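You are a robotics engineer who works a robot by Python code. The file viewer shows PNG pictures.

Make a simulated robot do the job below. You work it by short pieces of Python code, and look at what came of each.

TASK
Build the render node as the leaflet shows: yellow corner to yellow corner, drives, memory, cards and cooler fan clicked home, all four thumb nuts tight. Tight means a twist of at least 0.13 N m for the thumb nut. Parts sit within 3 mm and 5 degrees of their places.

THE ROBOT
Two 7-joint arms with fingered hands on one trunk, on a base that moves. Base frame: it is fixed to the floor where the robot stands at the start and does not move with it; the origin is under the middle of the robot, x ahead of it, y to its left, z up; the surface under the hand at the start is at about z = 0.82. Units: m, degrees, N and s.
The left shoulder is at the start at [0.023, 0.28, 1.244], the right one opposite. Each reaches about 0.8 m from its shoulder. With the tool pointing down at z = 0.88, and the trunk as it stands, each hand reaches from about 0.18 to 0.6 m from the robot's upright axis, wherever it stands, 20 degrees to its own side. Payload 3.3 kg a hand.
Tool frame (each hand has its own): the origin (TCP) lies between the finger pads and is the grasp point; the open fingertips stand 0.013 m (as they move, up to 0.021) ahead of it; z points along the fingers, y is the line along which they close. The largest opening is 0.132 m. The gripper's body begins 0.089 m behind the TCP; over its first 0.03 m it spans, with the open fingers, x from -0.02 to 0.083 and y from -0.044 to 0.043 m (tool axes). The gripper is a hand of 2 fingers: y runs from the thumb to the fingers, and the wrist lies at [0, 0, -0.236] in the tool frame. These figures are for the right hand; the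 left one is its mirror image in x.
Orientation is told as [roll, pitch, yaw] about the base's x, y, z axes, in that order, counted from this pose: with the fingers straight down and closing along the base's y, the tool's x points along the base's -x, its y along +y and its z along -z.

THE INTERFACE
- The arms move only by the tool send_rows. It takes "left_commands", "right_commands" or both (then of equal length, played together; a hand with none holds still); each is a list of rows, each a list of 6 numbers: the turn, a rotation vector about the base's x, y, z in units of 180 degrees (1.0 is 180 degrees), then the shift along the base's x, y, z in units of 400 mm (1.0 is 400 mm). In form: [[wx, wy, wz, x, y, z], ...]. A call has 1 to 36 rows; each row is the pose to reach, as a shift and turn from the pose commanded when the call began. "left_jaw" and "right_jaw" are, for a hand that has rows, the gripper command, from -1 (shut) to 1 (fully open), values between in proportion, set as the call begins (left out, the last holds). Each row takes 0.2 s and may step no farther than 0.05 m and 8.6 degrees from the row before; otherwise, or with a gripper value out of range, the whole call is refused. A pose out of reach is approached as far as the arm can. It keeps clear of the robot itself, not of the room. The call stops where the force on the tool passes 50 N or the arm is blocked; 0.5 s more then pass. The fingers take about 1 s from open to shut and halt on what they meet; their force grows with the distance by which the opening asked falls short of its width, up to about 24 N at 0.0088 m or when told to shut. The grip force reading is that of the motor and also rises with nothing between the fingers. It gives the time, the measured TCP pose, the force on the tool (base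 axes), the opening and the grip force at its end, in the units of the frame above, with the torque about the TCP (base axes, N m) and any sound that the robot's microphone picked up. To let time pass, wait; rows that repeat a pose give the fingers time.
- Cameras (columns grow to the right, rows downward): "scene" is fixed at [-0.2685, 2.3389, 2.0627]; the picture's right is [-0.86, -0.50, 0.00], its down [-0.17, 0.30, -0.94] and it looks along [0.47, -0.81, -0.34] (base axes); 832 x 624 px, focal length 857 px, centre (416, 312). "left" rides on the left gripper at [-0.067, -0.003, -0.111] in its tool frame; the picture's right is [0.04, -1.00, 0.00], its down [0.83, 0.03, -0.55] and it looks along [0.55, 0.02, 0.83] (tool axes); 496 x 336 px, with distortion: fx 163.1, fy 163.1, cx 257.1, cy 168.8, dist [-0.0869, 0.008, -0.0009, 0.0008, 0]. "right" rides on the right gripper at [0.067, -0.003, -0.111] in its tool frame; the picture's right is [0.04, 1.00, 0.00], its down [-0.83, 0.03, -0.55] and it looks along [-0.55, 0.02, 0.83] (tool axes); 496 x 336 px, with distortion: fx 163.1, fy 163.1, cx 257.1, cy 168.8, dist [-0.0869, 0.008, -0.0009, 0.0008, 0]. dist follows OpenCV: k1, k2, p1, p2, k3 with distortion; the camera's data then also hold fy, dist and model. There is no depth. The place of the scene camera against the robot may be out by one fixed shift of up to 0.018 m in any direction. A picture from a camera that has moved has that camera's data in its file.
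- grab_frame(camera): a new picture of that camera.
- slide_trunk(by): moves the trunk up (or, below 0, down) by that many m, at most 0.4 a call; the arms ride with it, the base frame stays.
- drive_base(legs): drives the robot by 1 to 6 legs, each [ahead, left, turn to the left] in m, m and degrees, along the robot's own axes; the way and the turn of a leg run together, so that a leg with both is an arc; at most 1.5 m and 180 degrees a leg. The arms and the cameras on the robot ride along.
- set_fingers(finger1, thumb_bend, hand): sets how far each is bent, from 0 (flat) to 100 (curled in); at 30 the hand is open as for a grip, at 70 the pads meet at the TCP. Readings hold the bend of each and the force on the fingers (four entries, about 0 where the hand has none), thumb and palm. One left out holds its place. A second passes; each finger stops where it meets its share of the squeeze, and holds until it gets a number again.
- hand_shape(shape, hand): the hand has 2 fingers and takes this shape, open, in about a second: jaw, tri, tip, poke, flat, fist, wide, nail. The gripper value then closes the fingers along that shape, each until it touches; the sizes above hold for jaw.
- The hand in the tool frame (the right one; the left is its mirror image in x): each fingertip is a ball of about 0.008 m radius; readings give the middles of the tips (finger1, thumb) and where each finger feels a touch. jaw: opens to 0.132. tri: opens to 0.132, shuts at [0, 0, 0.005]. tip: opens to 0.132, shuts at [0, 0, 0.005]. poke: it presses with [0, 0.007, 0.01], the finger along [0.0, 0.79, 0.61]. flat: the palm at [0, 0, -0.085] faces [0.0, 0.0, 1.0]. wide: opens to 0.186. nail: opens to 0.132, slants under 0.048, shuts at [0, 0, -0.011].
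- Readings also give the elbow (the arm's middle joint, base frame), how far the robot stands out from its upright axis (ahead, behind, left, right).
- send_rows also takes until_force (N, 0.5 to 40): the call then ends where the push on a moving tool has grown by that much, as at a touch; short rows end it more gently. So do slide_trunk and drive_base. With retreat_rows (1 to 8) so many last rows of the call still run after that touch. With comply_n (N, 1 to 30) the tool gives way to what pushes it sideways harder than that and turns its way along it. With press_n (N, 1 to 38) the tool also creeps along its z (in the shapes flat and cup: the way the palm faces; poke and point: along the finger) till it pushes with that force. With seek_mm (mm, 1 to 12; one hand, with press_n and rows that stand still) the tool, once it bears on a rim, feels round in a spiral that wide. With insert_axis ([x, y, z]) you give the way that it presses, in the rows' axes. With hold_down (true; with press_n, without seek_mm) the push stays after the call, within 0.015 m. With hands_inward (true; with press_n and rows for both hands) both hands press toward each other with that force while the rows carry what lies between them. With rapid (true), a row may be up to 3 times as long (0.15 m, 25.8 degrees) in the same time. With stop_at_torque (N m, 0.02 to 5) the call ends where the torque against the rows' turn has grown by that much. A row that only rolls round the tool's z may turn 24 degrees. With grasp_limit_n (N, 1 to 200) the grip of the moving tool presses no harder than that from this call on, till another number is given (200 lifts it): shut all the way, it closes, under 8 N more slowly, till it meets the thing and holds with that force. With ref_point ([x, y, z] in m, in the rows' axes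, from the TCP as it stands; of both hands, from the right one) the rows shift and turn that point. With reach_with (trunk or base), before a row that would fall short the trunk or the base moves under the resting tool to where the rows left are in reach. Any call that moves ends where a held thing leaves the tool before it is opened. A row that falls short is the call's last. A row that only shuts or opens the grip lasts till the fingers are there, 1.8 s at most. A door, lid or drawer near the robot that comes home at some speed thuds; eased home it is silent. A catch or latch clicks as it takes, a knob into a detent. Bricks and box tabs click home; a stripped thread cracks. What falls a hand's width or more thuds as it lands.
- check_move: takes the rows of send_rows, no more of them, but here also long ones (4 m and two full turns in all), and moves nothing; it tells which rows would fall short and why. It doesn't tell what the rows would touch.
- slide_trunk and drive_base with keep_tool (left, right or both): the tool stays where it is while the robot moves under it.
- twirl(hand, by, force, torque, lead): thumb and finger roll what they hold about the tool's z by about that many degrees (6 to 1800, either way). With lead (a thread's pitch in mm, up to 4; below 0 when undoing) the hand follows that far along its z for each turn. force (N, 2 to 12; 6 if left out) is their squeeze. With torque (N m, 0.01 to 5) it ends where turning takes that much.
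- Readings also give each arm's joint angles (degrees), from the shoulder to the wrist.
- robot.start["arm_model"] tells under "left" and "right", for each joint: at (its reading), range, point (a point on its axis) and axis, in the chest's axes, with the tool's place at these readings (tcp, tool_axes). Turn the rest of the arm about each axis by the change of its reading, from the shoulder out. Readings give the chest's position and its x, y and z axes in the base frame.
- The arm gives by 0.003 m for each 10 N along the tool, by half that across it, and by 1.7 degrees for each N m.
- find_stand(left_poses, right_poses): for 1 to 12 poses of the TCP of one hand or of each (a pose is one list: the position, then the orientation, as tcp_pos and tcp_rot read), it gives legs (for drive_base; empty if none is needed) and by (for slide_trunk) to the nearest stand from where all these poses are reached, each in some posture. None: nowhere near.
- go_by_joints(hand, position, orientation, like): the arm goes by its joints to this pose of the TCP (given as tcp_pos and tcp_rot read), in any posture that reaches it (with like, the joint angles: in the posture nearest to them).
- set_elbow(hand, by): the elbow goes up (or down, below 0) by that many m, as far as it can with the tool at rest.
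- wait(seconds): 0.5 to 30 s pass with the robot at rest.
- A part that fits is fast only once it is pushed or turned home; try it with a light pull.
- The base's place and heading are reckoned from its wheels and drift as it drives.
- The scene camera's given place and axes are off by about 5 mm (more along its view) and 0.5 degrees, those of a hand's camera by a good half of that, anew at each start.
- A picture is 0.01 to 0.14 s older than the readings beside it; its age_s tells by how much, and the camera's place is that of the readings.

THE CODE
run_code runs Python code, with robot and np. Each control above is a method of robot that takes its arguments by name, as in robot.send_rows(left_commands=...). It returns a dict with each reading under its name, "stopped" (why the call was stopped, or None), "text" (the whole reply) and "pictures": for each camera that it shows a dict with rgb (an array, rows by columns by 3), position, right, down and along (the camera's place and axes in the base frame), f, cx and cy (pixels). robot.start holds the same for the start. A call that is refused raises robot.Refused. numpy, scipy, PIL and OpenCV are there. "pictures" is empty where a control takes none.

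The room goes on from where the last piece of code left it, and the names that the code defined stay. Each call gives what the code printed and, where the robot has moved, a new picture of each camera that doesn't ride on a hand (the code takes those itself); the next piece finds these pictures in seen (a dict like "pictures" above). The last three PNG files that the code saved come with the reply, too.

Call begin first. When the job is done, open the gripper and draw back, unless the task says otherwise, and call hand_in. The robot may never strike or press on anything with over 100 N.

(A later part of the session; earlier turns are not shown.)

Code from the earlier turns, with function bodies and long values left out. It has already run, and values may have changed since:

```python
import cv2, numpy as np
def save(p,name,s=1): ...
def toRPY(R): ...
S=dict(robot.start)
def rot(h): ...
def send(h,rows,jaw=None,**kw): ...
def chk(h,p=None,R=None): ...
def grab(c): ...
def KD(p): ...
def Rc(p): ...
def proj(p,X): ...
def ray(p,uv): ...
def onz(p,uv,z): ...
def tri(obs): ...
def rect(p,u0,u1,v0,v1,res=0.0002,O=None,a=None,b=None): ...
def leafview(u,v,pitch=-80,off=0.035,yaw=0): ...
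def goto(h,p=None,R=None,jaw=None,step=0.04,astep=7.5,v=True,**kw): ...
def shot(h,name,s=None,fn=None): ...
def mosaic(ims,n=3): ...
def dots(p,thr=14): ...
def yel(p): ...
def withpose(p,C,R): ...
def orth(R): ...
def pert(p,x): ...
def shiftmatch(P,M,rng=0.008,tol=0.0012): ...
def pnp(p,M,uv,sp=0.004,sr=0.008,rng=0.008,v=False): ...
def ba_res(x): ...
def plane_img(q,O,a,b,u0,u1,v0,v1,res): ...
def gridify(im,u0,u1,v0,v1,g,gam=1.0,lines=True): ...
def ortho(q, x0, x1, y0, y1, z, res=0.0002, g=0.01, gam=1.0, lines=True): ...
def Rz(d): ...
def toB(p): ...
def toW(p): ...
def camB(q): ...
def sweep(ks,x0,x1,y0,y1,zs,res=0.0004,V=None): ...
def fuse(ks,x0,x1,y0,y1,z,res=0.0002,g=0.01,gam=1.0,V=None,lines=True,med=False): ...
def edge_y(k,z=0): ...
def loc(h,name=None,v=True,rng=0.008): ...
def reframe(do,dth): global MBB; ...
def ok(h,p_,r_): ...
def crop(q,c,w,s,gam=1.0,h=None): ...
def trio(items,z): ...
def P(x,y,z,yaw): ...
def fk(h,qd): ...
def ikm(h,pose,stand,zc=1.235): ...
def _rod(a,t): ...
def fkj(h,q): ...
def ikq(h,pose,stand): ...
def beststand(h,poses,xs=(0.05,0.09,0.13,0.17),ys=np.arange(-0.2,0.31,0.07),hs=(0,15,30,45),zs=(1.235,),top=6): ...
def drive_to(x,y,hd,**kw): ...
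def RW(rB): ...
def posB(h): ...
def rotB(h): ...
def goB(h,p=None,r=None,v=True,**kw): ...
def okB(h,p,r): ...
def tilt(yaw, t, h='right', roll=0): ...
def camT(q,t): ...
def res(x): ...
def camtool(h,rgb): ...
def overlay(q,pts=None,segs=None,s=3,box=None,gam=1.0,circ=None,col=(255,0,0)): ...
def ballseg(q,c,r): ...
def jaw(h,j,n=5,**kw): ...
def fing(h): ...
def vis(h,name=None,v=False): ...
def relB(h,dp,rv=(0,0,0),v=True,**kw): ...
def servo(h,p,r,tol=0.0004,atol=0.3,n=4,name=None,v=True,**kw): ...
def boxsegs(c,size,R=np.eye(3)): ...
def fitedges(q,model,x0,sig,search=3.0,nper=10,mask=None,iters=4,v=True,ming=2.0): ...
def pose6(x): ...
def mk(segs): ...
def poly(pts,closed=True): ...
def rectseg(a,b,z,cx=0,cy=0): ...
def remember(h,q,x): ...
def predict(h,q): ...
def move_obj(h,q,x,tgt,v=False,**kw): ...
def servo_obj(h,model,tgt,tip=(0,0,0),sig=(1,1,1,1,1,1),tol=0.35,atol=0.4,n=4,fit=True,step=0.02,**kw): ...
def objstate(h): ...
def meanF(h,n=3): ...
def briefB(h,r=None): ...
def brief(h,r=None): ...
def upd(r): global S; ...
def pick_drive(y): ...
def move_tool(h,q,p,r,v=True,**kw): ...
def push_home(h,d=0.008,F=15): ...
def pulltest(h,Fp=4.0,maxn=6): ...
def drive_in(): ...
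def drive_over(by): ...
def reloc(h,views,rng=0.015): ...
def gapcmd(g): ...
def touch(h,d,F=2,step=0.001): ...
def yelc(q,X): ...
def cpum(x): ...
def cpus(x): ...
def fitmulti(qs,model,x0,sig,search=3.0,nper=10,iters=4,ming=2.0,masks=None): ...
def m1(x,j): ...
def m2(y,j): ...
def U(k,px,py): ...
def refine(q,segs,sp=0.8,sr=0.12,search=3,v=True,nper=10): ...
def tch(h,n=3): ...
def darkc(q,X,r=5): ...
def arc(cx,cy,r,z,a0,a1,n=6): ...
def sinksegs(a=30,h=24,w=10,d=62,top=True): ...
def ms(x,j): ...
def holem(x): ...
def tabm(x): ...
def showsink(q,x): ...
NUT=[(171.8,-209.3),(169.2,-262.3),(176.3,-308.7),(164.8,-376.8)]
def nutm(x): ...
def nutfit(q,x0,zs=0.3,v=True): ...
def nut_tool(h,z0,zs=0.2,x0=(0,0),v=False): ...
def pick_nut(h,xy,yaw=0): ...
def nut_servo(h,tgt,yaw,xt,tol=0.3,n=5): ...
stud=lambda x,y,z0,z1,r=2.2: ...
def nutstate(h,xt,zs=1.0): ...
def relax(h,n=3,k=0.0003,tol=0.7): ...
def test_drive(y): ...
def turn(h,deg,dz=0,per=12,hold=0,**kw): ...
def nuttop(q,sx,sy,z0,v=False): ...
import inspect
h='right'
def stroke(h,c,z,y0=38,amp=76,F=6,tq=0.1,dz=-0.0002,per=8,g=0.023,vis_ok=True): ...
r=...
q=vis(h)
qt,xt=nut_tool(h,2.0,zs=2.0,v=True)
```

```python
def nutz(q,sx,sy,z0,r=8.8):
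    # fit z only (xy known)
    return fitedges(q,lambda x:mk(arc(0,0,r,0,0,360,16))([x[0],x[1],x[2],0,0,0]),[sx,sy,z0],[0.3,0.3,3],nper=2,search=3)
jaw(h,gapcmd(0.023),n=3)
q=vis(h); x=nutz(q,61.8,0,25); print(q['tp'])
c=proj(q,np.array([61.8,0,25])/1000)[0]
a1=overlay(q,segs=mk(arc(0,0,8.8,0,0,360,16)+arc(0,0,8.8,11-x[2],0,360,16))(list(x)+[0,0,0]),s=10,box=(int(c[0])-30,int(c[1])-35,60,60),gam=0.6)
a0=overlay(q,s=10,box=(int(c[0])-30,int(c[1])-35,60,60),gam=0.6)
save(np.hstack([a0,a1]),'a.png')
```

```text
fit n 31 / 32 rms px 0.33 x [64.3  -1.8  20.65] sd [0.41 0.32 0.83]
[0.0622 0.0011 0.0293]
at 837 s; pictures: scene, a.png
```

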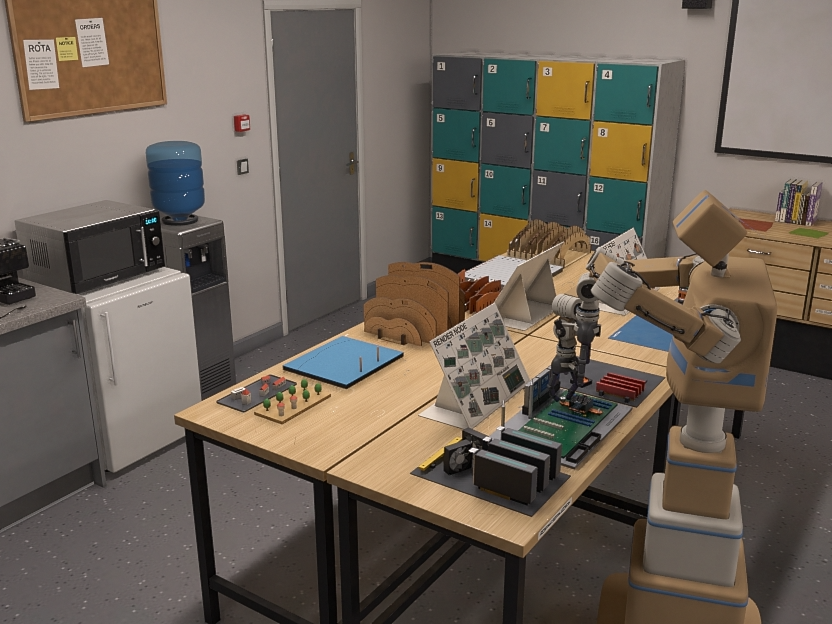

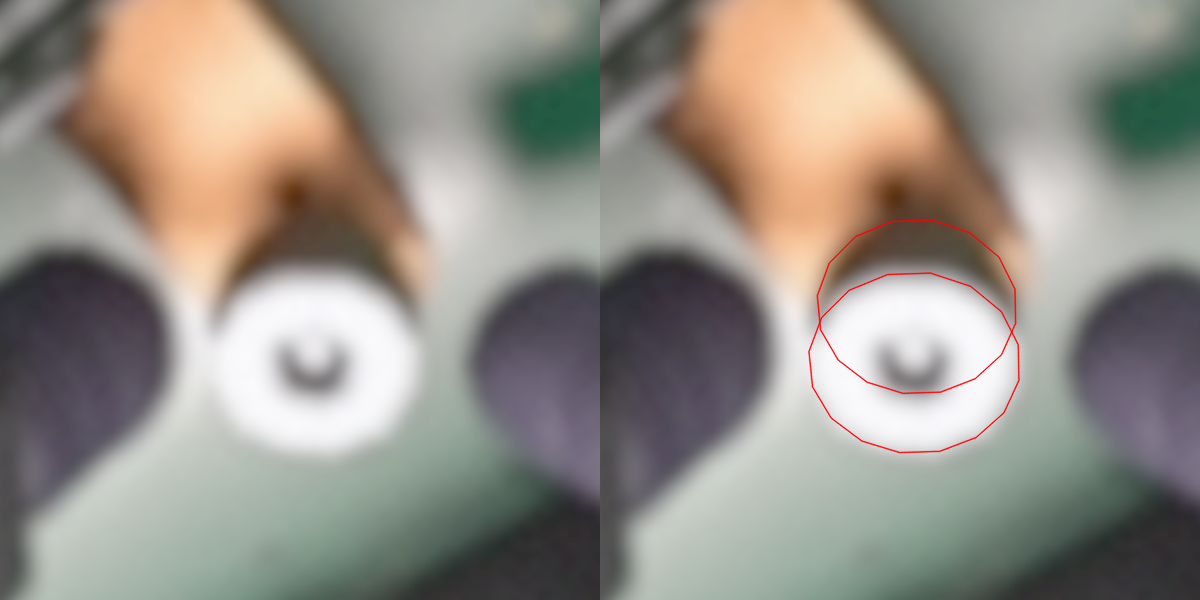

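```python
def nuth(q,sx,sy,z0=26):
    x=fitedges(q,lambda x:mk(arc(0,0,x[3],0,0,360,16))([x[0],x[1],x[2],0,0,0]),[sx,sy,z0,8.5],[0.15,0.15,3,1],nper=2,search=3,v=False); return np.round(x,2)
print(nuth(q,61.8,0))
for i in range(6):
    r=stroke('right',(61.8,0.3),27.8,F=11,tq=0.1)
    if r['stopped'] or r.get('heard'): break
jaw(h,gapcmd(0.023),n=3)
q=vis(h); print(nuth(q,61.8,0)); save(q,'a.png',2)
```

```text
[61.89  0.13 25.75  8.27]
t 844.7 start [60.9  0.1 27.6] n 15 gap 0.0141 0.0132 yaw -38.4 Mz 0.04 0.02 F [-1.7, 2.1, -2.6] touch [[-0.4, 8.3, 4.9], [1.3, -9.2, 4.6]] 
t 853.7 start [62.5 -0.3 28.4] n 16 gap 0.0143 0.0144 yaw -38.3 Mz 0.0 0.01 F [-0.9, -0.3, 0.0] touch [[0.8, 7.9, 4.8], [-0.5, -9.0, 4.8]] 
t 862.8 start [61.6  1.3 27.3] n 14 gap 0.0124 0.0121 yaw -37.9 Mz 0.0 -0.01 F [1.4, 0.8, -0.4] touch [[-0.2, 8.1, 4.5], [0.6, -8.5, 4.2]] 
t 870.8 start [62.1 -0.2 28.1] n 15 gap 0.0128 0.0128 yaw -38.0 Mz 0.04 0.02 F [-2.7, 1.7, -0.7] touch [[-1.1, 8.6, 5.0], [1.5, -8.1, 4.6]] 
t 878.7 start [61.9  0.3 27.3] n 16 gap 0.0128 0.0122 yaw -38.0 Mz 0.0 0.01 F [1.6, 0.5, 0.1] touch [[1.1, 9.5, 4.4], [-1.2, -7.7, 4.2]] 
t 887.0 start [61.5 -0.2 27.6] n 14 gap 0.0114 0.0114 yaw -37.7 Mz 0.04 0.0 F [-1.8, 0.1, -1.5] touch [[-0.7, 8.7, 5.1], [1.1, -8.5, 4.8]] 
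[61.85  0.08 24.83  8.24]
at 888 s; pictures: scene, a.png
```

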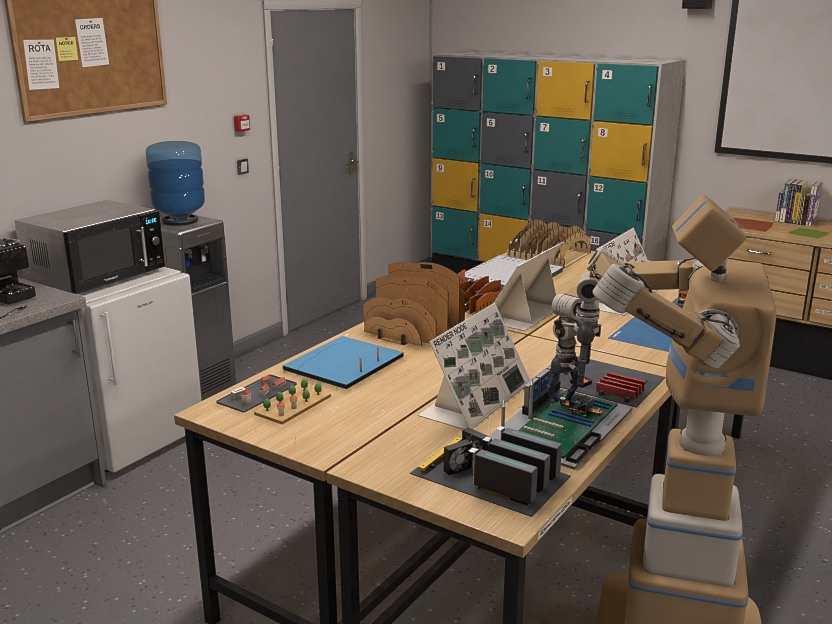

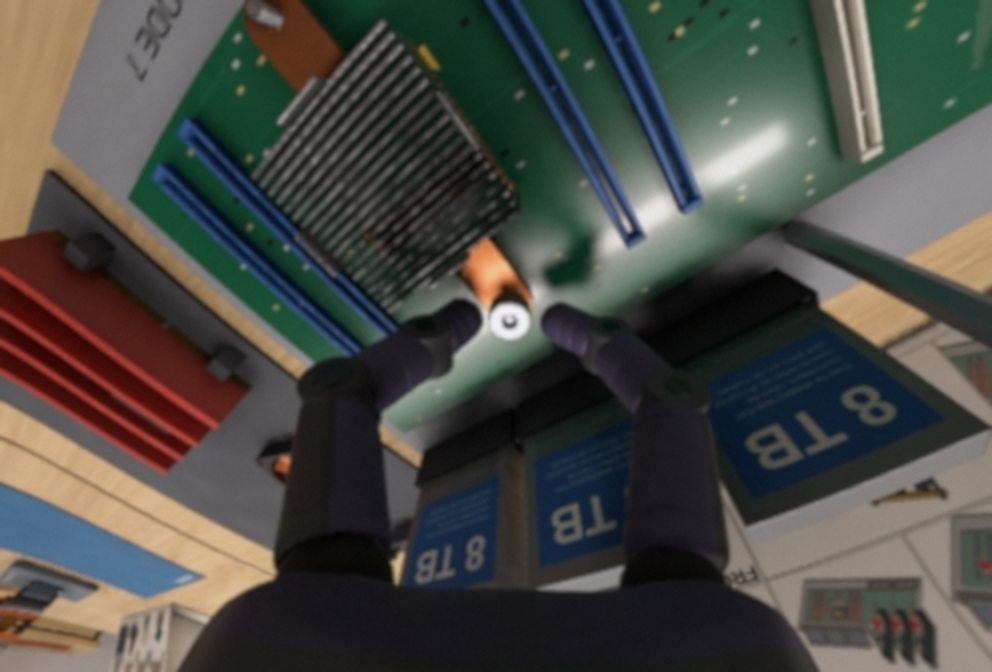

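```python
for i in range(9):
    r=stroke('right',(61.8,0.3),26.8,F=11,tq=0.1)
    if r['stopped'] or r.get('heard'): break
if not r['stopped']:
    jaw(h,gapcmd(0.023),n=3)
q=vis(h); print(nuth(q,61.8,0,24)); save(q,'a.png',2)
```

```text
t 894.9 start [62.2 -0.1 27.3] n 16 gap 0.0133 0.0136 yaw -37.9 Mz 0.0 0.02 F [-0.7, 0.2, -1.0] touch [[1.2, 8.7, 5.4], [-0.9, -8.0, 4.2]] 
t 903.9 start [61.6  0.9 26.2] n 14 gap 0.0125 0.0129 yaw -37.9 Mz 0.03 0.1 F [-2.1, -1.5, 0.7] touch [[-1.4, 8.8, 4.8], [1.2, -8.4, 4.0]] 
t 911.3 start [61.7 -0.2 26.9] n 15 gap 0.0129 0.012 yaw -3.3 Mz -0.03 0.08 F [-0.8, -0.8, 1.4] touch [[-1.0, 8.6, 5.0], [1.0, -8.0, 5.0]] stopped in row 6 (right hand): the torque grew by the amount asked; the commanded pose is now the measured one
[61.8  -0.   24.95  8.47]
at 911 s; pictures: scene, a.png
```

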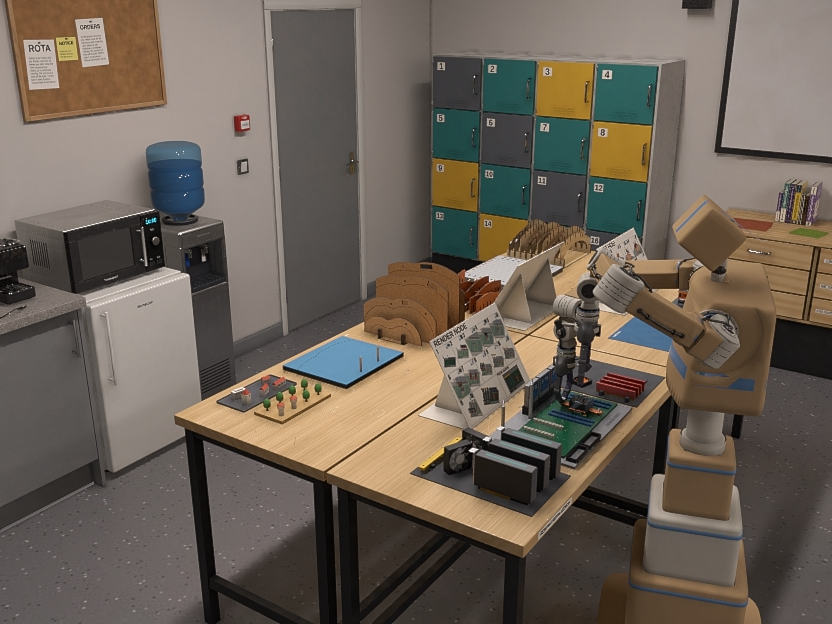

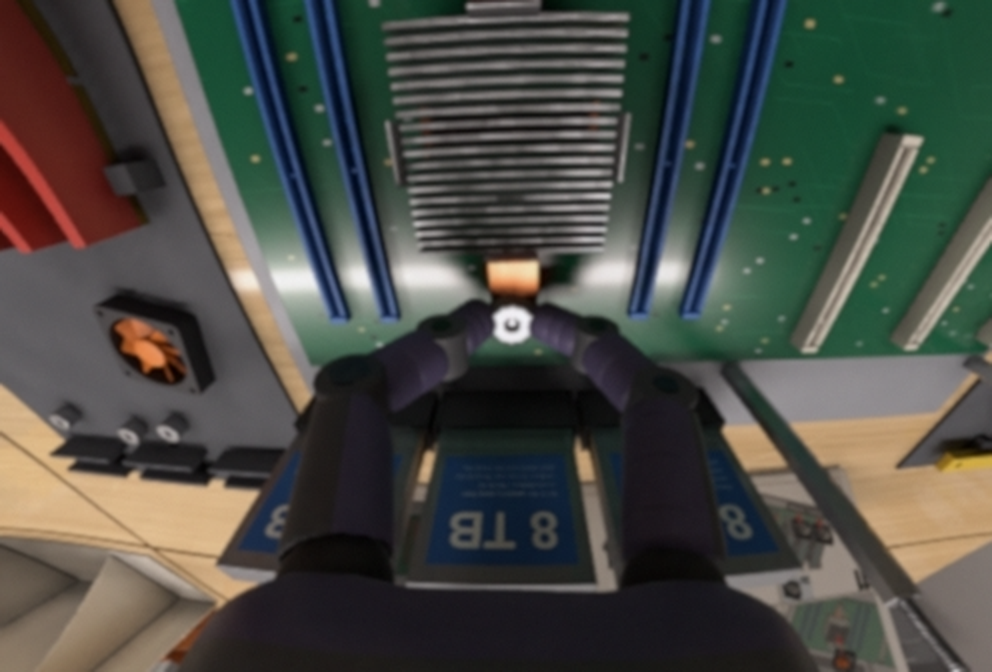

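```python
def meanM(h,n=6):
    a=[];f=[]
    for i in range(n):
        send(h,[[0]*6]); a.append(S[h+'_moment']); f.append(S[h+'_contact_force'])
    return np.mean(a,0),np.mean(f,0)
print('held',meanM(h,8),S[h+'_grasp_force'])
jaw(h,gapcmd(0.023),n=3)
turn(h,30-toRPY(rotB(h))[2],per=20)
q=servo(h,np.array([61.8,0.3,26.8])/1000,[0,0,30],tol=0.0005,atol=0.6,n=3)
m0,f0=meanM(h,12); print('free',m0,f0)
jaw(h,-1,n=4,grasp_limit_n=20); fing(h)
print('gripped',meanM(h,6))
for i in range(8):
    turn(h,-4,per=4,hold=1,stop_at_torque=0.15); m,f=meanM(h,5)
    print(S['t'],round(toRPY(rotB(h))[2],1),'Mz',round(m[2]-m0[2],3),'F',np.round(f,1),'gap',S[h+'_finger_gap'],S[h+'_grasp_force'],S.get(h+'_touch'))
    if m[2]-m0[2]>0.165: break
```

```text
held (array([0.0075, 0.02  , 0.0875]), array([-0.95  , -1.1875,  1.0625])) 11.0
 servo n 22 err [ 0.61  0.3  -0.39] [ 0.17 -0.03 -0.22] read-vis [-0.3  0.1  0.1]
 servo n 22 err [-0.68 -0.28  0.28] [ 0.18 -0.05 -0.16] read-vis [ 0.6 -0.1  0.9]
 servo n 20 err [-0.24  0.14  0.24] [-0.12  0.35  0.31] read-vis [ 0.6 -0.1  0.9]
free [-0.0033 -0.0075  0.0058] [-0.1833  0.1333 -0.1083]
922.0 tip gap 0.0142 gf 20.4 tips [[-0.2, 13.4, 4.4], [0.2, -14.1, 4.1]] bend [67.0, 66.0] ff [17.3, 0.0, 0.0, 0.0, 17.6, 0.0] {'right_touch': [[-0.0005, 0.0088, 0.0052], [0.0012, -0.0091, 0.0043]]}
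gripped (array([0.0017, 0.005 , 0.0317]), array([1.6667, 1.4333, 0.2833]))
926.2 25.9 Mz 0.02 F [ 2.6  1.5 -0.3] gap 0.0143 20.2 [[0.0022, 0.0086, 0.0047], [0.0023, -0.0097, 0.0037]]
928.2 21.7 Mz 0.004 F [ 3.8  0.7 -0.2] gap 0.0142 19.9 [[0.002, 0.0084, 0.005], [0.0004, -0.0082, 0.004]]
930.3 17.7 Mz -0.014 F [ 3.2  0.  -0.1] gap 0.0142 20.2 [[0.0007, 0.0094, 0.0062], [-0.0014, -0.0076, 0.004]]
932.4 13.9 Mz 0.0 F [ 1.5  1.  -0.1] gap 0.0142 19.9 [[0.0018, 0.0087, 0.0046], [-0.0014, -0.0083, 0.0046]]
934.9 9.8 Mz 0.03 F [ 0.2 -2.1  0.2] gap 0.0144 20.4 [[0.0009, 0.008, 0.0043], [-0.0011, -0.0074, 0.0039]]
936.9 5.6 Mz 0.054 F [ 1.1 -2.8 -1.8] gap 0.0141 20.2 [[-0.0004, 0.0077, 0.0043], [-0.0005, -0.0081, 0.004]]
938.9 1.8 Mz 0.088 F [-0.1 -2.6  0. ] gap 0.0141 20.6 [[-0.0004, 0.0085, 0.004], [-0.0005, -0.0088, 0.0038]]
940.9 -2.1 Mz 0.108 F [ 0.7 -3.2  0.1] gap 0.0142 20.0 [[-0.0003, 0.0083, 0.0037], [0.0, -0.008, 0.0036]]
at 941 s; pictures: scene
```

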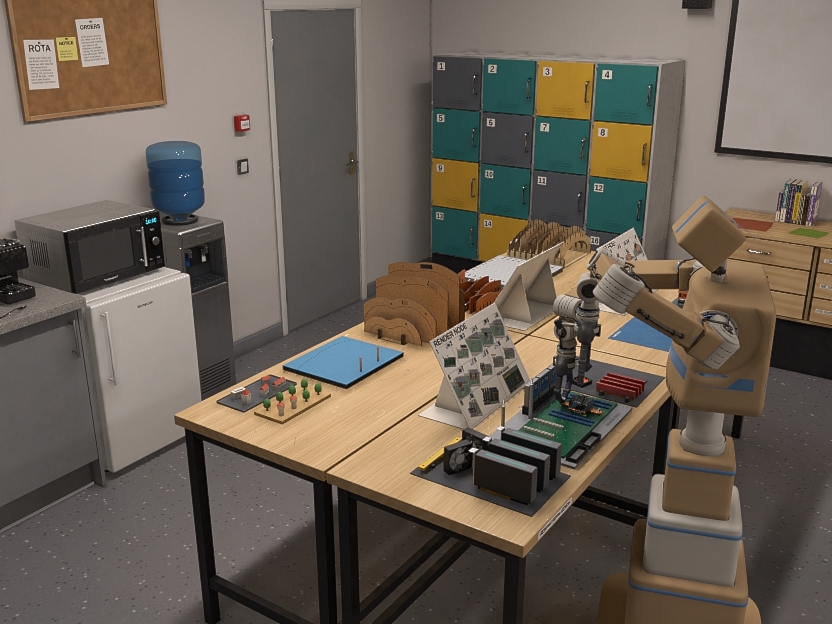

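```python
for i in range(8):
    turn(h,-3,per=3,hold=1,stop_at_torque=0.1); m,f=meanM(h,6)
    print(S['t'],round(toRPY(rotB(h))[2],1),'Mz',round(m[2]-m0[2],3),'F',np.round(f,1),'gap',S[h+'_finger_gap'],S[h+'_grasp_force'],S.get(h+'_touch'))
    if m[2]-m0[2]>0.17 or S.get('heard'): break
```

```text
943.4 -5.1 Mz 0.118 F [ 0.  -2.9 -0.1] gap 0.0142 19.8 [[-0.0005, 0.008, 0.0049], [-0.0006, -0.0086, 0.0043]]
945.7 -7.9 Mz 0.121 F [ 1.5 -1.9 -0.2] gap 0.0142 20.4 [[-0.0001, 0.0074, 0.0037], [0.0003, -0.0085, 0.0041]]
948.1 -10.8 Mz 0.106 F [ 2.  -2.3  0.1] gap 0.0142 19.7 [[0.0, 0.0074, 0.0047], [-0.0003, -0.0079, 0.0039]]
950.4 -13.5 Mz 0.132 F [ 0.7 -2.9  0.1] gap 0.0142 19.8 [[0.0004, 0.0082, 0.0038], [0.0004, -0.0085, 0.0043]]
952.7 -17.0 Mz 0.146 F [ 0.1 -3.   0.1] gap 0.0142 20.2 [[-0.001, 0.0081, 0.0045], [0.0014, -0.0084, 0.0039]]
955.0 -19.9 Mz 0.136 F [ 0.  -2.9  0.2] gap 0.0142 19.8 [[-0.0009, 0.0074, 0.0028], [0.0009, -0.0084, 0.0038]]
957.3 -22.7 Mz 0.141 F [-0.2 -2.6  0.1] gap 0.0142 19.8 [[-0.001, 0.008, 0.0038], [0.0008, -0.0083, 0.0045]]
959.6 -25.9 Mz 0.149 F [-0.3 -3.   0.3] gap 0.0142 19.6 [[-0.0003, 0.0083, 0.0047], [0.0002, -0.0088, 0.0046]]
at 960 s; pictures: scene
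```

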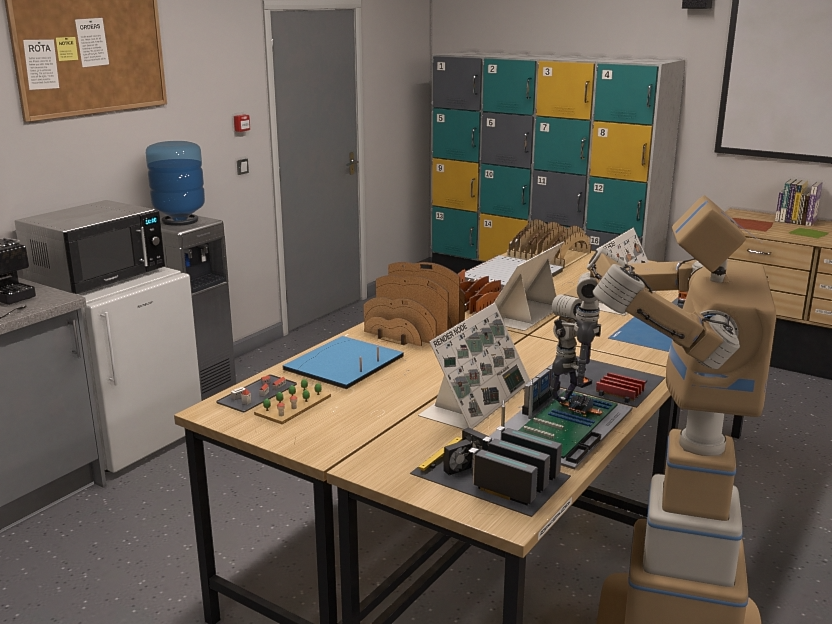

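```python
def tighten(h,c,z,y0=36,y1=-38,target=0.185,F=22,pre=24):
    jaw(h,gapcmd(0.023),n=3)
    d=(y0-toRPY(rotB(h))[2]+180)%360-180
    if abs(d)>1: turn(h,d,per=20)
    q=servo(h,np.array([c[0],c[1],z])/1000,[0,0,y0],tol=0.0005,atol=0.6,n=3,v=False)
    m0,f0=meanM(h,10); print('free',np.round(m0,3),'tcp',np.round(q['tp']*1000,1),q['n'])
    jaw(h,-1,n=4,grasp_limit_n=F)
    done=0; st=pre; hist=[]
    while done+st<=y0-y1:
        turn(h,-st,per=6,hold=1,stop_at_torque=0.2); done+=st; stp=S['stopped']; m,f=meanM(h,6); mz=m[2]-m0[2]; hist.append(mz)
        print(S['t'],round(toRPY(rotB(h))[2],1),'Mz',round(mz,3),'F',np.round(f,1),'gap',S[h+'_finger_gap'],S[h+'_grasp_force'],stp or '')
        if mz>target:
            m,f=meanM(h,10); mz=m[2]-m0[2]; print('  confirm',round(mz,3))
            if mz>target-0.012: return mz
        st=8 if mz<0.1 else 5
    return hist[-1]
mz=tighten('right',(61.8,0.3),26.8,pre=16)
```

```text
free [ 0.003 -0.005 -0.005] tcp [61.3 -0.4 27. ] 20
971.7 20.5 Mz 0.17 F [-0.8  0.4 -0.2] gap 0.0137 22.6 
974.0 15.5 Mz 0.167 F [ 0.6  1.5 -0. ] gap 0.0137 22.0 
976.7 10.4 Mz 0.148 F [-1.6  1.8  0.1] gap 0.0136 21.8 
979.0 5.6 Mz 0.192 F [-0.2  2.5 -0.1] gap 0.0132 21.6 
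  confirm 0.156
984.3 0.6 Mz 0.188 F [-1.7  0.2 -0. ] gap 0.0132 22.2 
  confirm 0.169
989.6 -4.6 Mz 0.198 F [-1.8  1.7  0.1] gap 0.0131 22.5 
  confirm 0.178
at 993 s; pictures: scene
```

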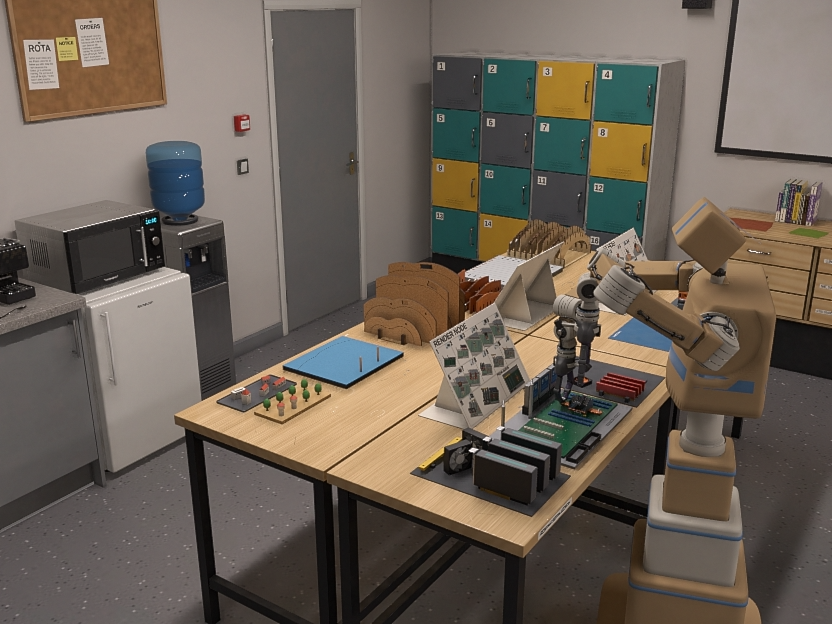

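```python
jaw(h,gapcmd(0.026),n=3)
relB(h,[-0.004,0,0.05],step=0.008,until_force=4)
relB(h,[0,0,0.08],step=0.02)
q=vis(h); save(q,'a.png',2)
print(NUT)
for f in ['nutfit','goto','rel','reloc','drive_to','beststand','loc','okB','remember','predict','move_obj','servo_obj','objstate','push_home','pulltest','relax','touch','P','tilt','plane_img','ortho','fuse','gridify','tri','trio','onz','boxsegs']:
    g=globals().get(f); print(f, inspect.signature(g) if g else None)
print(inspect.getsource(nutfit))
print(okB(h,np.array([169.2,-262.3,-5])/1000,[0,0,0]))
```

```text
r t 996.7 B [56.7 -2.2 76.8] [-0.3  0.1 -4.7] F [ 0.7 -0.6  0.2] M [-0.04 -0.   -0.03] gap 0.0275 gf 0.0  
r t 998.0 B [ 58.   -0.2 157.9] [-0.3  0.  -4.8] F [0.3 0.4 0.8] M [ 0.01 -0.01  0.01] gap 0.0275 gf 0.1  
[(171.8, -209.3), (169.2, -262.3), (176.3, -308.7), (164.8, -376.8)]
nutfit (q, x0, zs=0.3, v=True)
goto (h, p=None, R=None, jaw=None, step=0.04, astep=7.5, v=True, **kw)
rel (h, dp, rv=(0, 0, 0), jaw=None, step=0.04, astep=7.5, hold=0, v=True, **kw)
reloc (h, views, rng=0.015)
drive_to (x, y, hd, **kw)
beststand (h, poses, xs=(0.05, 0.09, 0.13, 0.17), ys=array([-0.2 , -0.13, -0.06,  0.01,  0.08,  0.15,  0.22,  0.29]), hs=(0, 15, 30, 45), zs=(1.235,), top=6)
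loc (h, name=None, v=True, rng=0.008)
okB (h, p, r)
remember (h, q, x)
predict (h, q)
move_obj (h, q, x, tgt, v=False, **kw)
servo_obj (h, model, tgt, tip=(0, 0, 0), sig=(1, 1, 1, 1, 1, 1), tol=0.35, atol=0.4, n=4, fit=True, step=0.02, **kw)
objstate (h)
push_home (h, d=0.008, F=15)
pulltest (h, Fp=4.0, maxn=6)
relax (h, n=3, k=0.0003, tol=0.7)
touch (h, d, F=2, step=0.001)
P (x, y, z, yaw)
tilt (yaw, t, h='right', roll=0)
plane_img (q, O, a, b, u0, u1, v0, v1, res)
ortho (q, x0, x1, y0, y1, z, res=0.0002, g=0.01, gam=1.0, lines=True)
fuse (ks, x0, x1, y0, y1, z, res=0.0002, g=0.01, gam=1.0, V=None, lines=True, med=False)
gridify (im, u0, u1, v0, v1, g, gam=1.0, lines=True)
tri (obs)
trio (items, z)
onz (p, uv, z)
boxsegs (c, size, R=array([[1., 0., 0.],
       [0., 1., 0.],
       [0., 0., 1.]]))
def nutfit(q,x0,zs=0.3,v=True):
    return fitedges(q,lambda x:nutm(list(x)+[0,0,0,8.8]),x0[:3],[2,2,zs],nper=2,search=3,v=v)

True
at 998 s; pictures: scene, a.png
```

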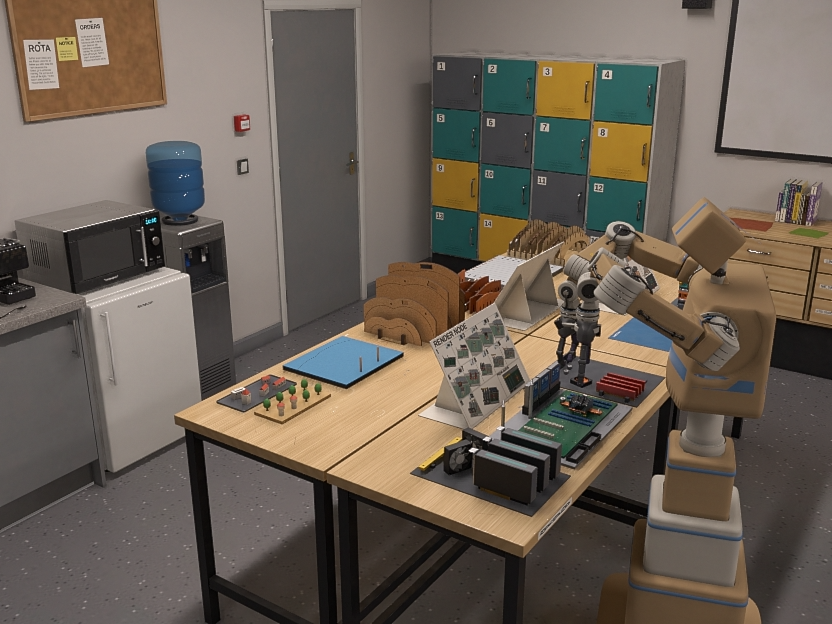

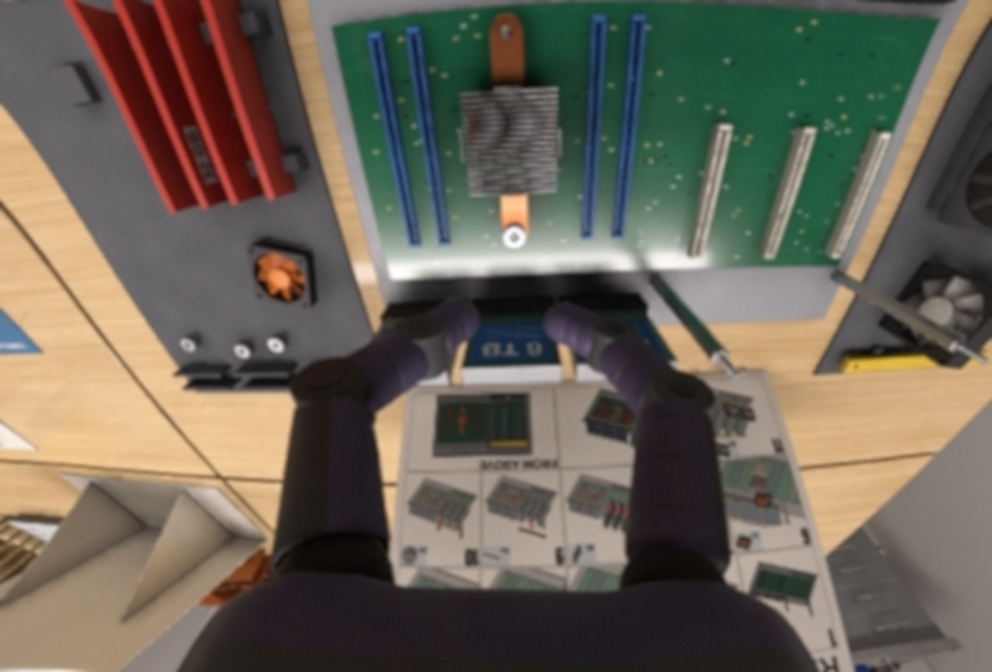

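```python
def nut_tool(h,z0,zs=0.2,x0=(0,0),v=False,r=8.35):
    q=camtool(h,grab(h)['rgb'])
    sg=arc(0,0,r,0,-50,50,6)+arc(0,0,r,0,130,230,6)+arc(0,0,r,0,50,130,4)+arc(0,0,r,0,230,310,4)
    x=fitedges(q,lambda x:mk(sg)(list(x)+[0,0,0]),[x0[0],x0[1],z0],[2,2,zs],nper=2,search=3,v=v); return q,x
def nutfit(q,x0,zs=0.3,v=True):
    return fitedges(q,lambda x:nutm(list(x)+[0,0,0,8.35]),x0[:3],[2,2,zs],nper=2,search=3,v=v)
def pick_nut(h,xy,yaw=0):
    q=vis(h); x=nutfit(q,[xy[0],xy[1],-1.0],zs=0.15)
    move_tool(h,q,[x[0]/1000,x[1]/1000,0.004],[0,0,yaw],step=0.006,until_force=3)
    relB(h,[0,0,-0.010],step=0.0008,until_force=1.8); assert S['stopped']
    relB(h,[0,0,0.0006],v=False,hold=1)
    for i in range(4):
        qt,xt=nut_tool(h,0.6,zs=0.1); print('nut in tool',xt, 'z',posB(h)[2])
        if abs(xt[0])<0.45 and abs(xt[1])<0.8: break
        d=rotB(h)@[xt[0],xt[1],0]/1000; relB(h,[d[0],d[1],0],v=False,hold=1)
    jaw(h,-1,n=5,grasp_limit_n=4); tch(h,3)
    qt,xt=nut_tool(h,0.6,zs=0.1,v=True)
    return qt,xt
goB(h,np.array([100,-200,158])/1000,[0,0,0])
goB(h,np.array([169.2,-262.3,90])/1000,[0,0,0])
goB(h,np.array([169.2,-262.3,30])/1000,[0,0,0],step=0.02)
q=vis(h); print(q['n'],q['tp']); x=nutfit(q,[169.2,-262.3,-1],zs=0.15)
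save(overlay(q,segs=nutm(list(x)+[0,0,0,8.35]),s=2),'a.png')
```

```text
r t 1000.4 B [  98.  -200.3  161.4] [0.2 0.1 0.1] F [0.5 0.5 0.7] M [ 0.03 -0.04  0.03] gap 0.0276 gf 0.0  
r t 1001.5 B [ 168.8 -266.9   87.3] [0.  0.1 0.1] F [ 0.  -0.1  0.9] M [-0.01 -0.02 -0.01] gap 0.0276 gf 0.0  
r t 1002.6 B [ 170.3 -260.5   30.4] [-0.2 -0.3  0.1] F [ 0.3 -0.1  0.1] M [-0.01 -0.02  0.02] gap 0.0276 gf 0.0  
0 [ 0.1706 -0.2613  0.0288]
fit n 32 / 32 rms px 0.16 x [ 167.67 -263.06   -0.96] sd [0.12 0.08 0.15]
at 1003 s; pictures: scene, a.png
```

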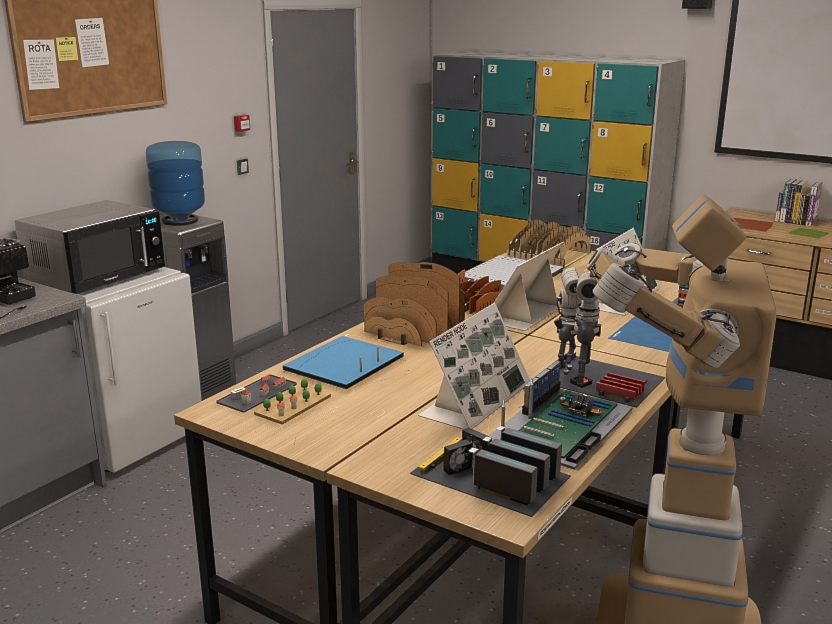

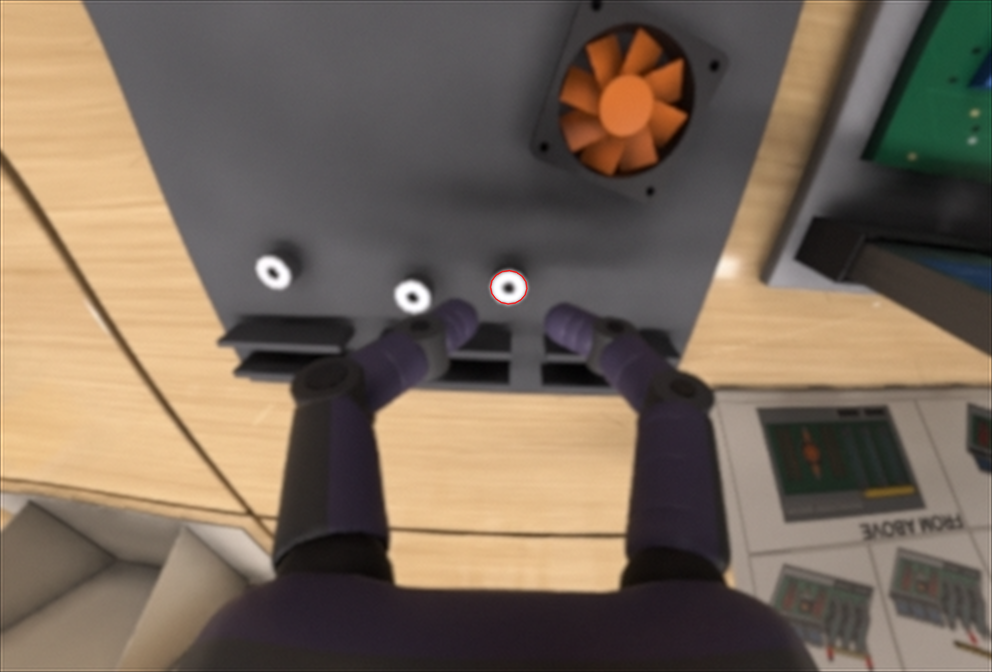

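```python
jaw(h,gapcmd(0.024),n=3)
qt,xt=pick_nut(h,x[:2],0)
fing(h)
relB(h,[0,0,0.024],step=0.006); 
qt,xt=nut_tool(h,0.6,zs=0.1,x0=xt[:2],v=True); fing(h)
save(overlay(qt,segs=nutm(list(xt)+[0,0,0,8.35]),s=8,box=(215,125,80,70)),'a.png')
```

```text
fit n 32 / 32 rms px 0.14 x [ 167.7  -262.79   -0.97] sd [0.11 0.08 0.15]
r t 1005.3 B [ 168.3 -259.7    4.4] [-0.1 -0.1 -0.1] F [-0.1  0.2  0.3] M [ 0.01  0.   -0.01] gap 0.026 gf 0.1  
r t 1007.8 B [ 168.4 -260.2   -0.3] [-0.  -0.1 -0.2] F [0.2 0.6 1.1] M [0.02 0.   0.02] gap 0.0258 gf 0.1 STOP stopped in row 10 (right hand): the force on the tool changed by as much as was asked; the commanded pose now  
nut in tool [ 0.4035 -1.4605  0.5309] z -0.0002104751104108349
nut in tool [-0.1637 -0.7693  0.5242] z -0.0008104751104108798
t 1012.2 touch [[1.0, 8.2, 5.9], [-0.7, -9.1, 3.7]] gap 0.0142 ff [4.1, 0.1, 0.1, 0.1, 3.6, 0.0] tips [[-0.2, 13.9, 4.8], [-0.1, -15.7, 4.3]]
fit n 40 / 40 rms px 0.24 x [-0.96 -0.57  0.54] sd [0.11 0.07 0.12]
1012.2 tip gap 0.0142 gf 3.9 tips [[-0.2, 13.9, 4.8], [-0.1, -15.7, 4.3]] bend [67.0, 65.0] ff [4.1, 0.1, 0.1, 0.1, 3.6, 0.0] {'right_touch': [[0.0013, 0.0086, 0.0065], [-0.001, -0.0095, 0.0035]]}
r t 1013.5 B [ 169.  -262.2   24.5] [-0.1 -0.1 -0.1] F [ 0.2 -0.4 -0.8] M [0.   0.   0.01] gap 0.0142 gf 4.5  
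fit n 40 / 40 rms px 0.35 x [-1.   -0.56  0.53] sd [0.12 0.07 0.13]
1013.5 tip gap 0.0142 gf 4.5 tips [[-0.2, 13.9, 4.8], [-0.1, -15.7, 4.3]] bend [67.0, 65.0] ff [3.5, 0.1, 0.0, 0.0, 3.5, 0.0] {'right_touch': [[0.0007, 0.0081, 0.0052], [-0.0004, -0.0093, 0.0038]]}
at 1013 s; pictures: scene, a.png
```

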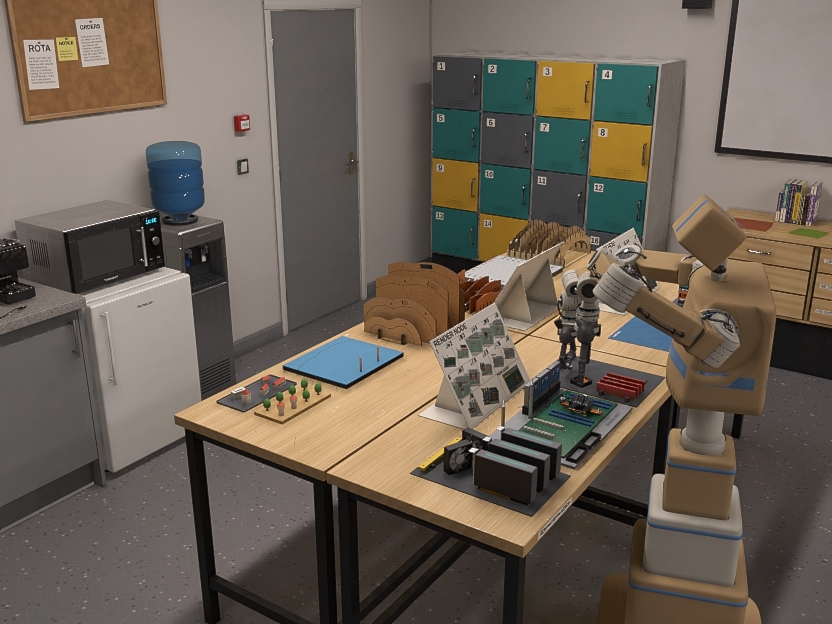

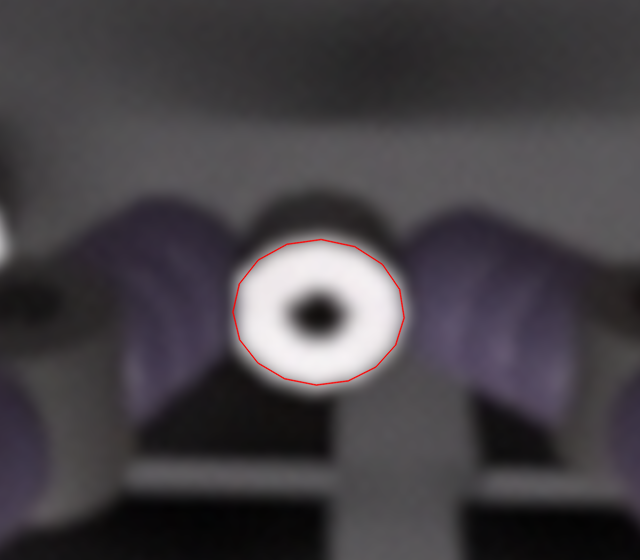

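```python
goB(h,np.array([140,-262,85])/1000,[0,0,0],step=0.015)
goB(h,np.array([-61.8,-100,85])/1000,[0,0,0],step=0.02)
goB(h,np.array([-62.8,0,75])/1000,[0,0,0],step=0.02)
fing(h)
goB(h,np.array([-62.8,0,48])/1000,[0,0,0],step=0.008,until_force=3)
q,xt=nut_servo(h,[-61.8,0,32],0,xt)
c=proj(q,np.array([-61.8,0,30])/1000)[0]
top=q['tp']+q['tR']@(np.array(xt)/1000)
save(np.hstack([overlay(q,s=8,box=(int(c[0])-35,int(c[1])-40,70,70),gam=0.7),overlay(q,segs=stud(-61.8,0,11,23.3)+nutm(list(top*1000)+[0,0,0,8.35]),s=8,box=(int(c[0])-35,int(c[1])-40,70,70),gam=0.7)]),'a.png')
save(q,'b.png',2)
```

```text
r t 1014.8 B [ 138.8 -259.3   81. ] [-0.1 -0.2 -0.2] F [ 0.9 -0.2 -0.6] M [-0.01  0.02  0.01] gap 0.0142 gf 4.0  
r t 1018.0 B [ -61.5 -101.6   87. ] [-0.1  0.4 -0.1] F [-0.1 -1.   0.7] M [-0.    0.01 -0.01] gap 0.0142 gf 4.2  
r t 1020.3 B [-62.4   0.6  77.2] [ 0.2 -0.1  0.4] F [0.8 0.1 0. ] M [-0.02 -0.01 -0.01] gap 0.0142 gf 4.1  
1020.3 tip gap 0.0142 gf 4.1 tips [[-0.2, 13.9, 4.8], [-0.1, -15.7, 4.3]] bend [67.0, 65.0] ff [3.5, 0.0, 0.0, 0.1, 3.3, 0.0] {'right_touch': [[0.0001, 0.0083, 0.0049], [-0.0013, -0.0092, 0.005]]}
r t 1021.9 B [-63.4  -0.2  46.3] [ 0.1  0.  -0.1] F [-0.4 -1.1 -0.2] M [-0.    0.01  0.03] gap 0.0142 gf 3.8  
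 n 15 err [ 0.03  1.04 -1.32] [-0.1   0.05  0.12] in hand [-1.23 -0.46  0.51]
 n 12 err [-0.01  0.07 -0.39] [-0.17  0.1   0.23] in hand [-1.23 -0.45  0.49]
at 1022 s; pictures: scene, a.png, b.png
```

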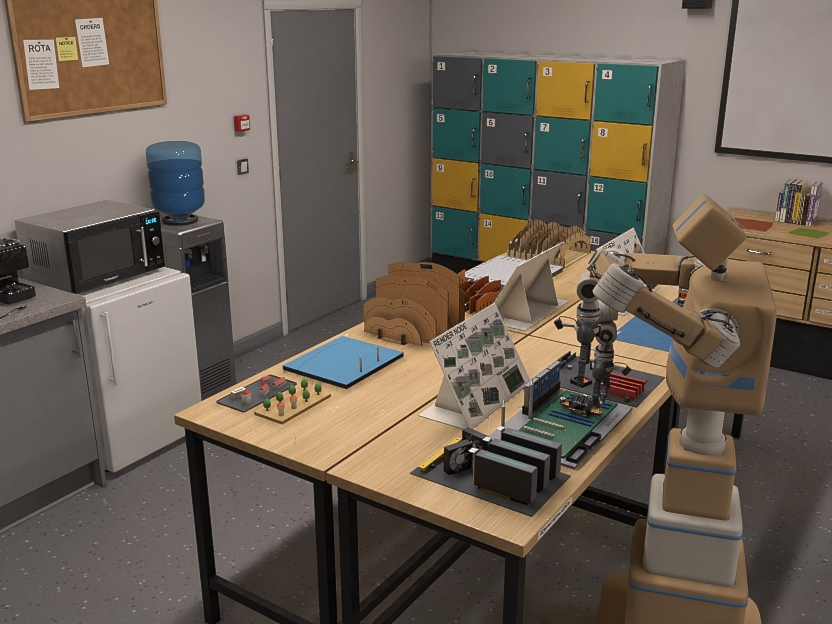

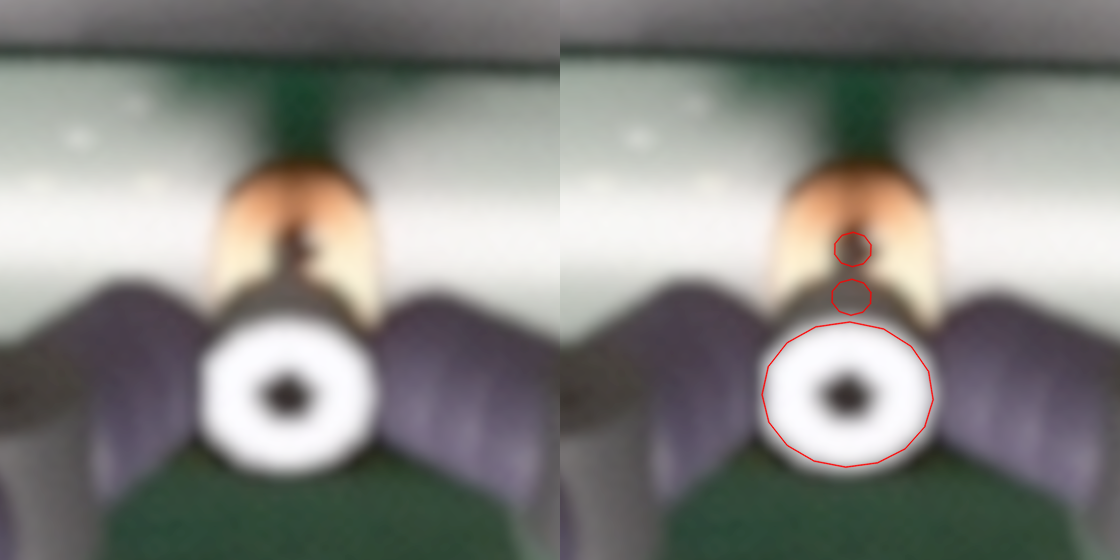

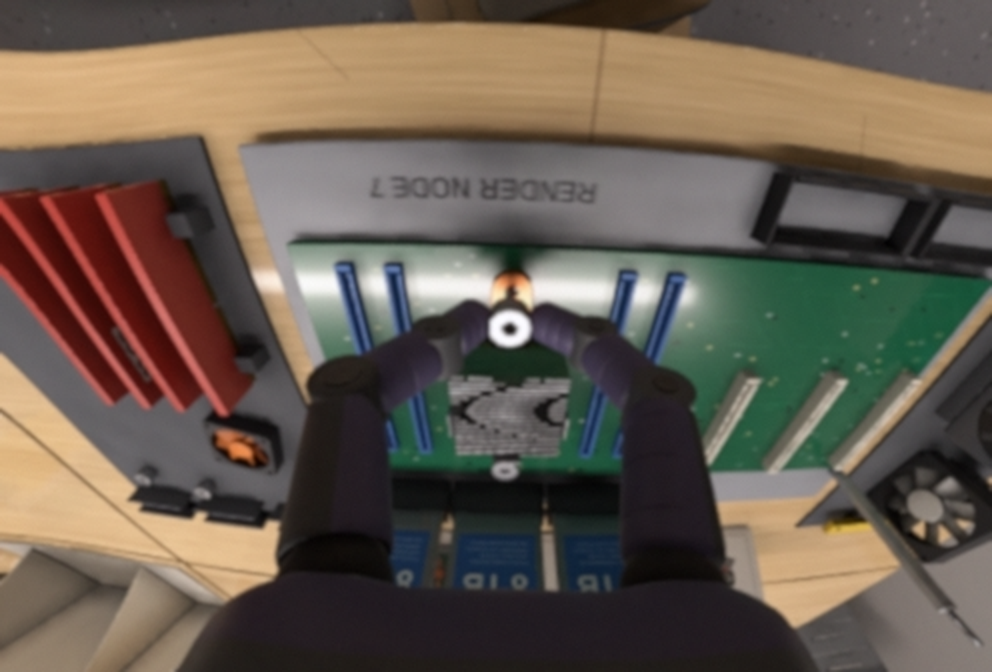

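```python
relB(h,[0,0,-0.005],step=0.001,until_force=2)
q,xt=nut_servo(h,[-61.8,0,27.5],0,xt,n=3)
relB(h,[0,0,-0.015],step=0.0008,until_force=2)
q,xt=nutstate(h,xt,zs=0.3); print(meanF(h,4)); fing(h)
c=proj(q,np.array([-61.8,0,26])/1000)[0]
top=q['tp']+q['tR']@(np.array(xt)/1000)
save(np.hstack([overlay(q,s=8,box=(int(c[0])-35,int(c[1])-40,70,70),gam=0.7),overlay(q,segs=stud(-61.8,0,11,23.3)+nutm(list(top*1000)+[0,0,0,8.35]),s=8,box=(int(c[0])-35,int(c[1])-40,70,70),gam=0.7)]),'a.png')
```

```text
r t 1023.8 B [-62.1   0.1  40.6] [ 0.1  0.  -0.2] F [ 0.3 -0.2 -0.4] M [0.   0.   0.02] gap 0.0142 gf 4.3  
 n 15 err [0.   0.01 0.91] [-0.25  0.09  0.16] in hand [-1.24 -0.43  0.47]
r t 1027.8 B [-64.   -0.   29.4] [ 0.1  0.  -0.2] F [-0.7  0.1  1.7] M [ 0.   -0.03  0.03] gap 0.0147 gf 3.3 STOP stopped in row 17 (right hand): the force on the tool changed by as much as was asked; the commanded pose now  
 nut top [-62.6    0.09  29.1 ] in hand [-0.54 -0.21 -1.31] tcp [-63.1   0.3  27.8] n 18
[-0.01  0.28  1.22]
1028.6 tip gap 0.0147 gf 3.5 tips [[-0.2, 13.9, 4.8], [-0.1, -15.7, 4.3]] bend [67.0, 65.0] ff [3.8, 0.1, 0.0, 0.1, 3.6, 0.0] {'right_touch': [[0.0006, 0.0085, 0.0059], [0.0, -0.0082, 0.0036]]}
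at 1029 s; pictures: scene, a.png
```

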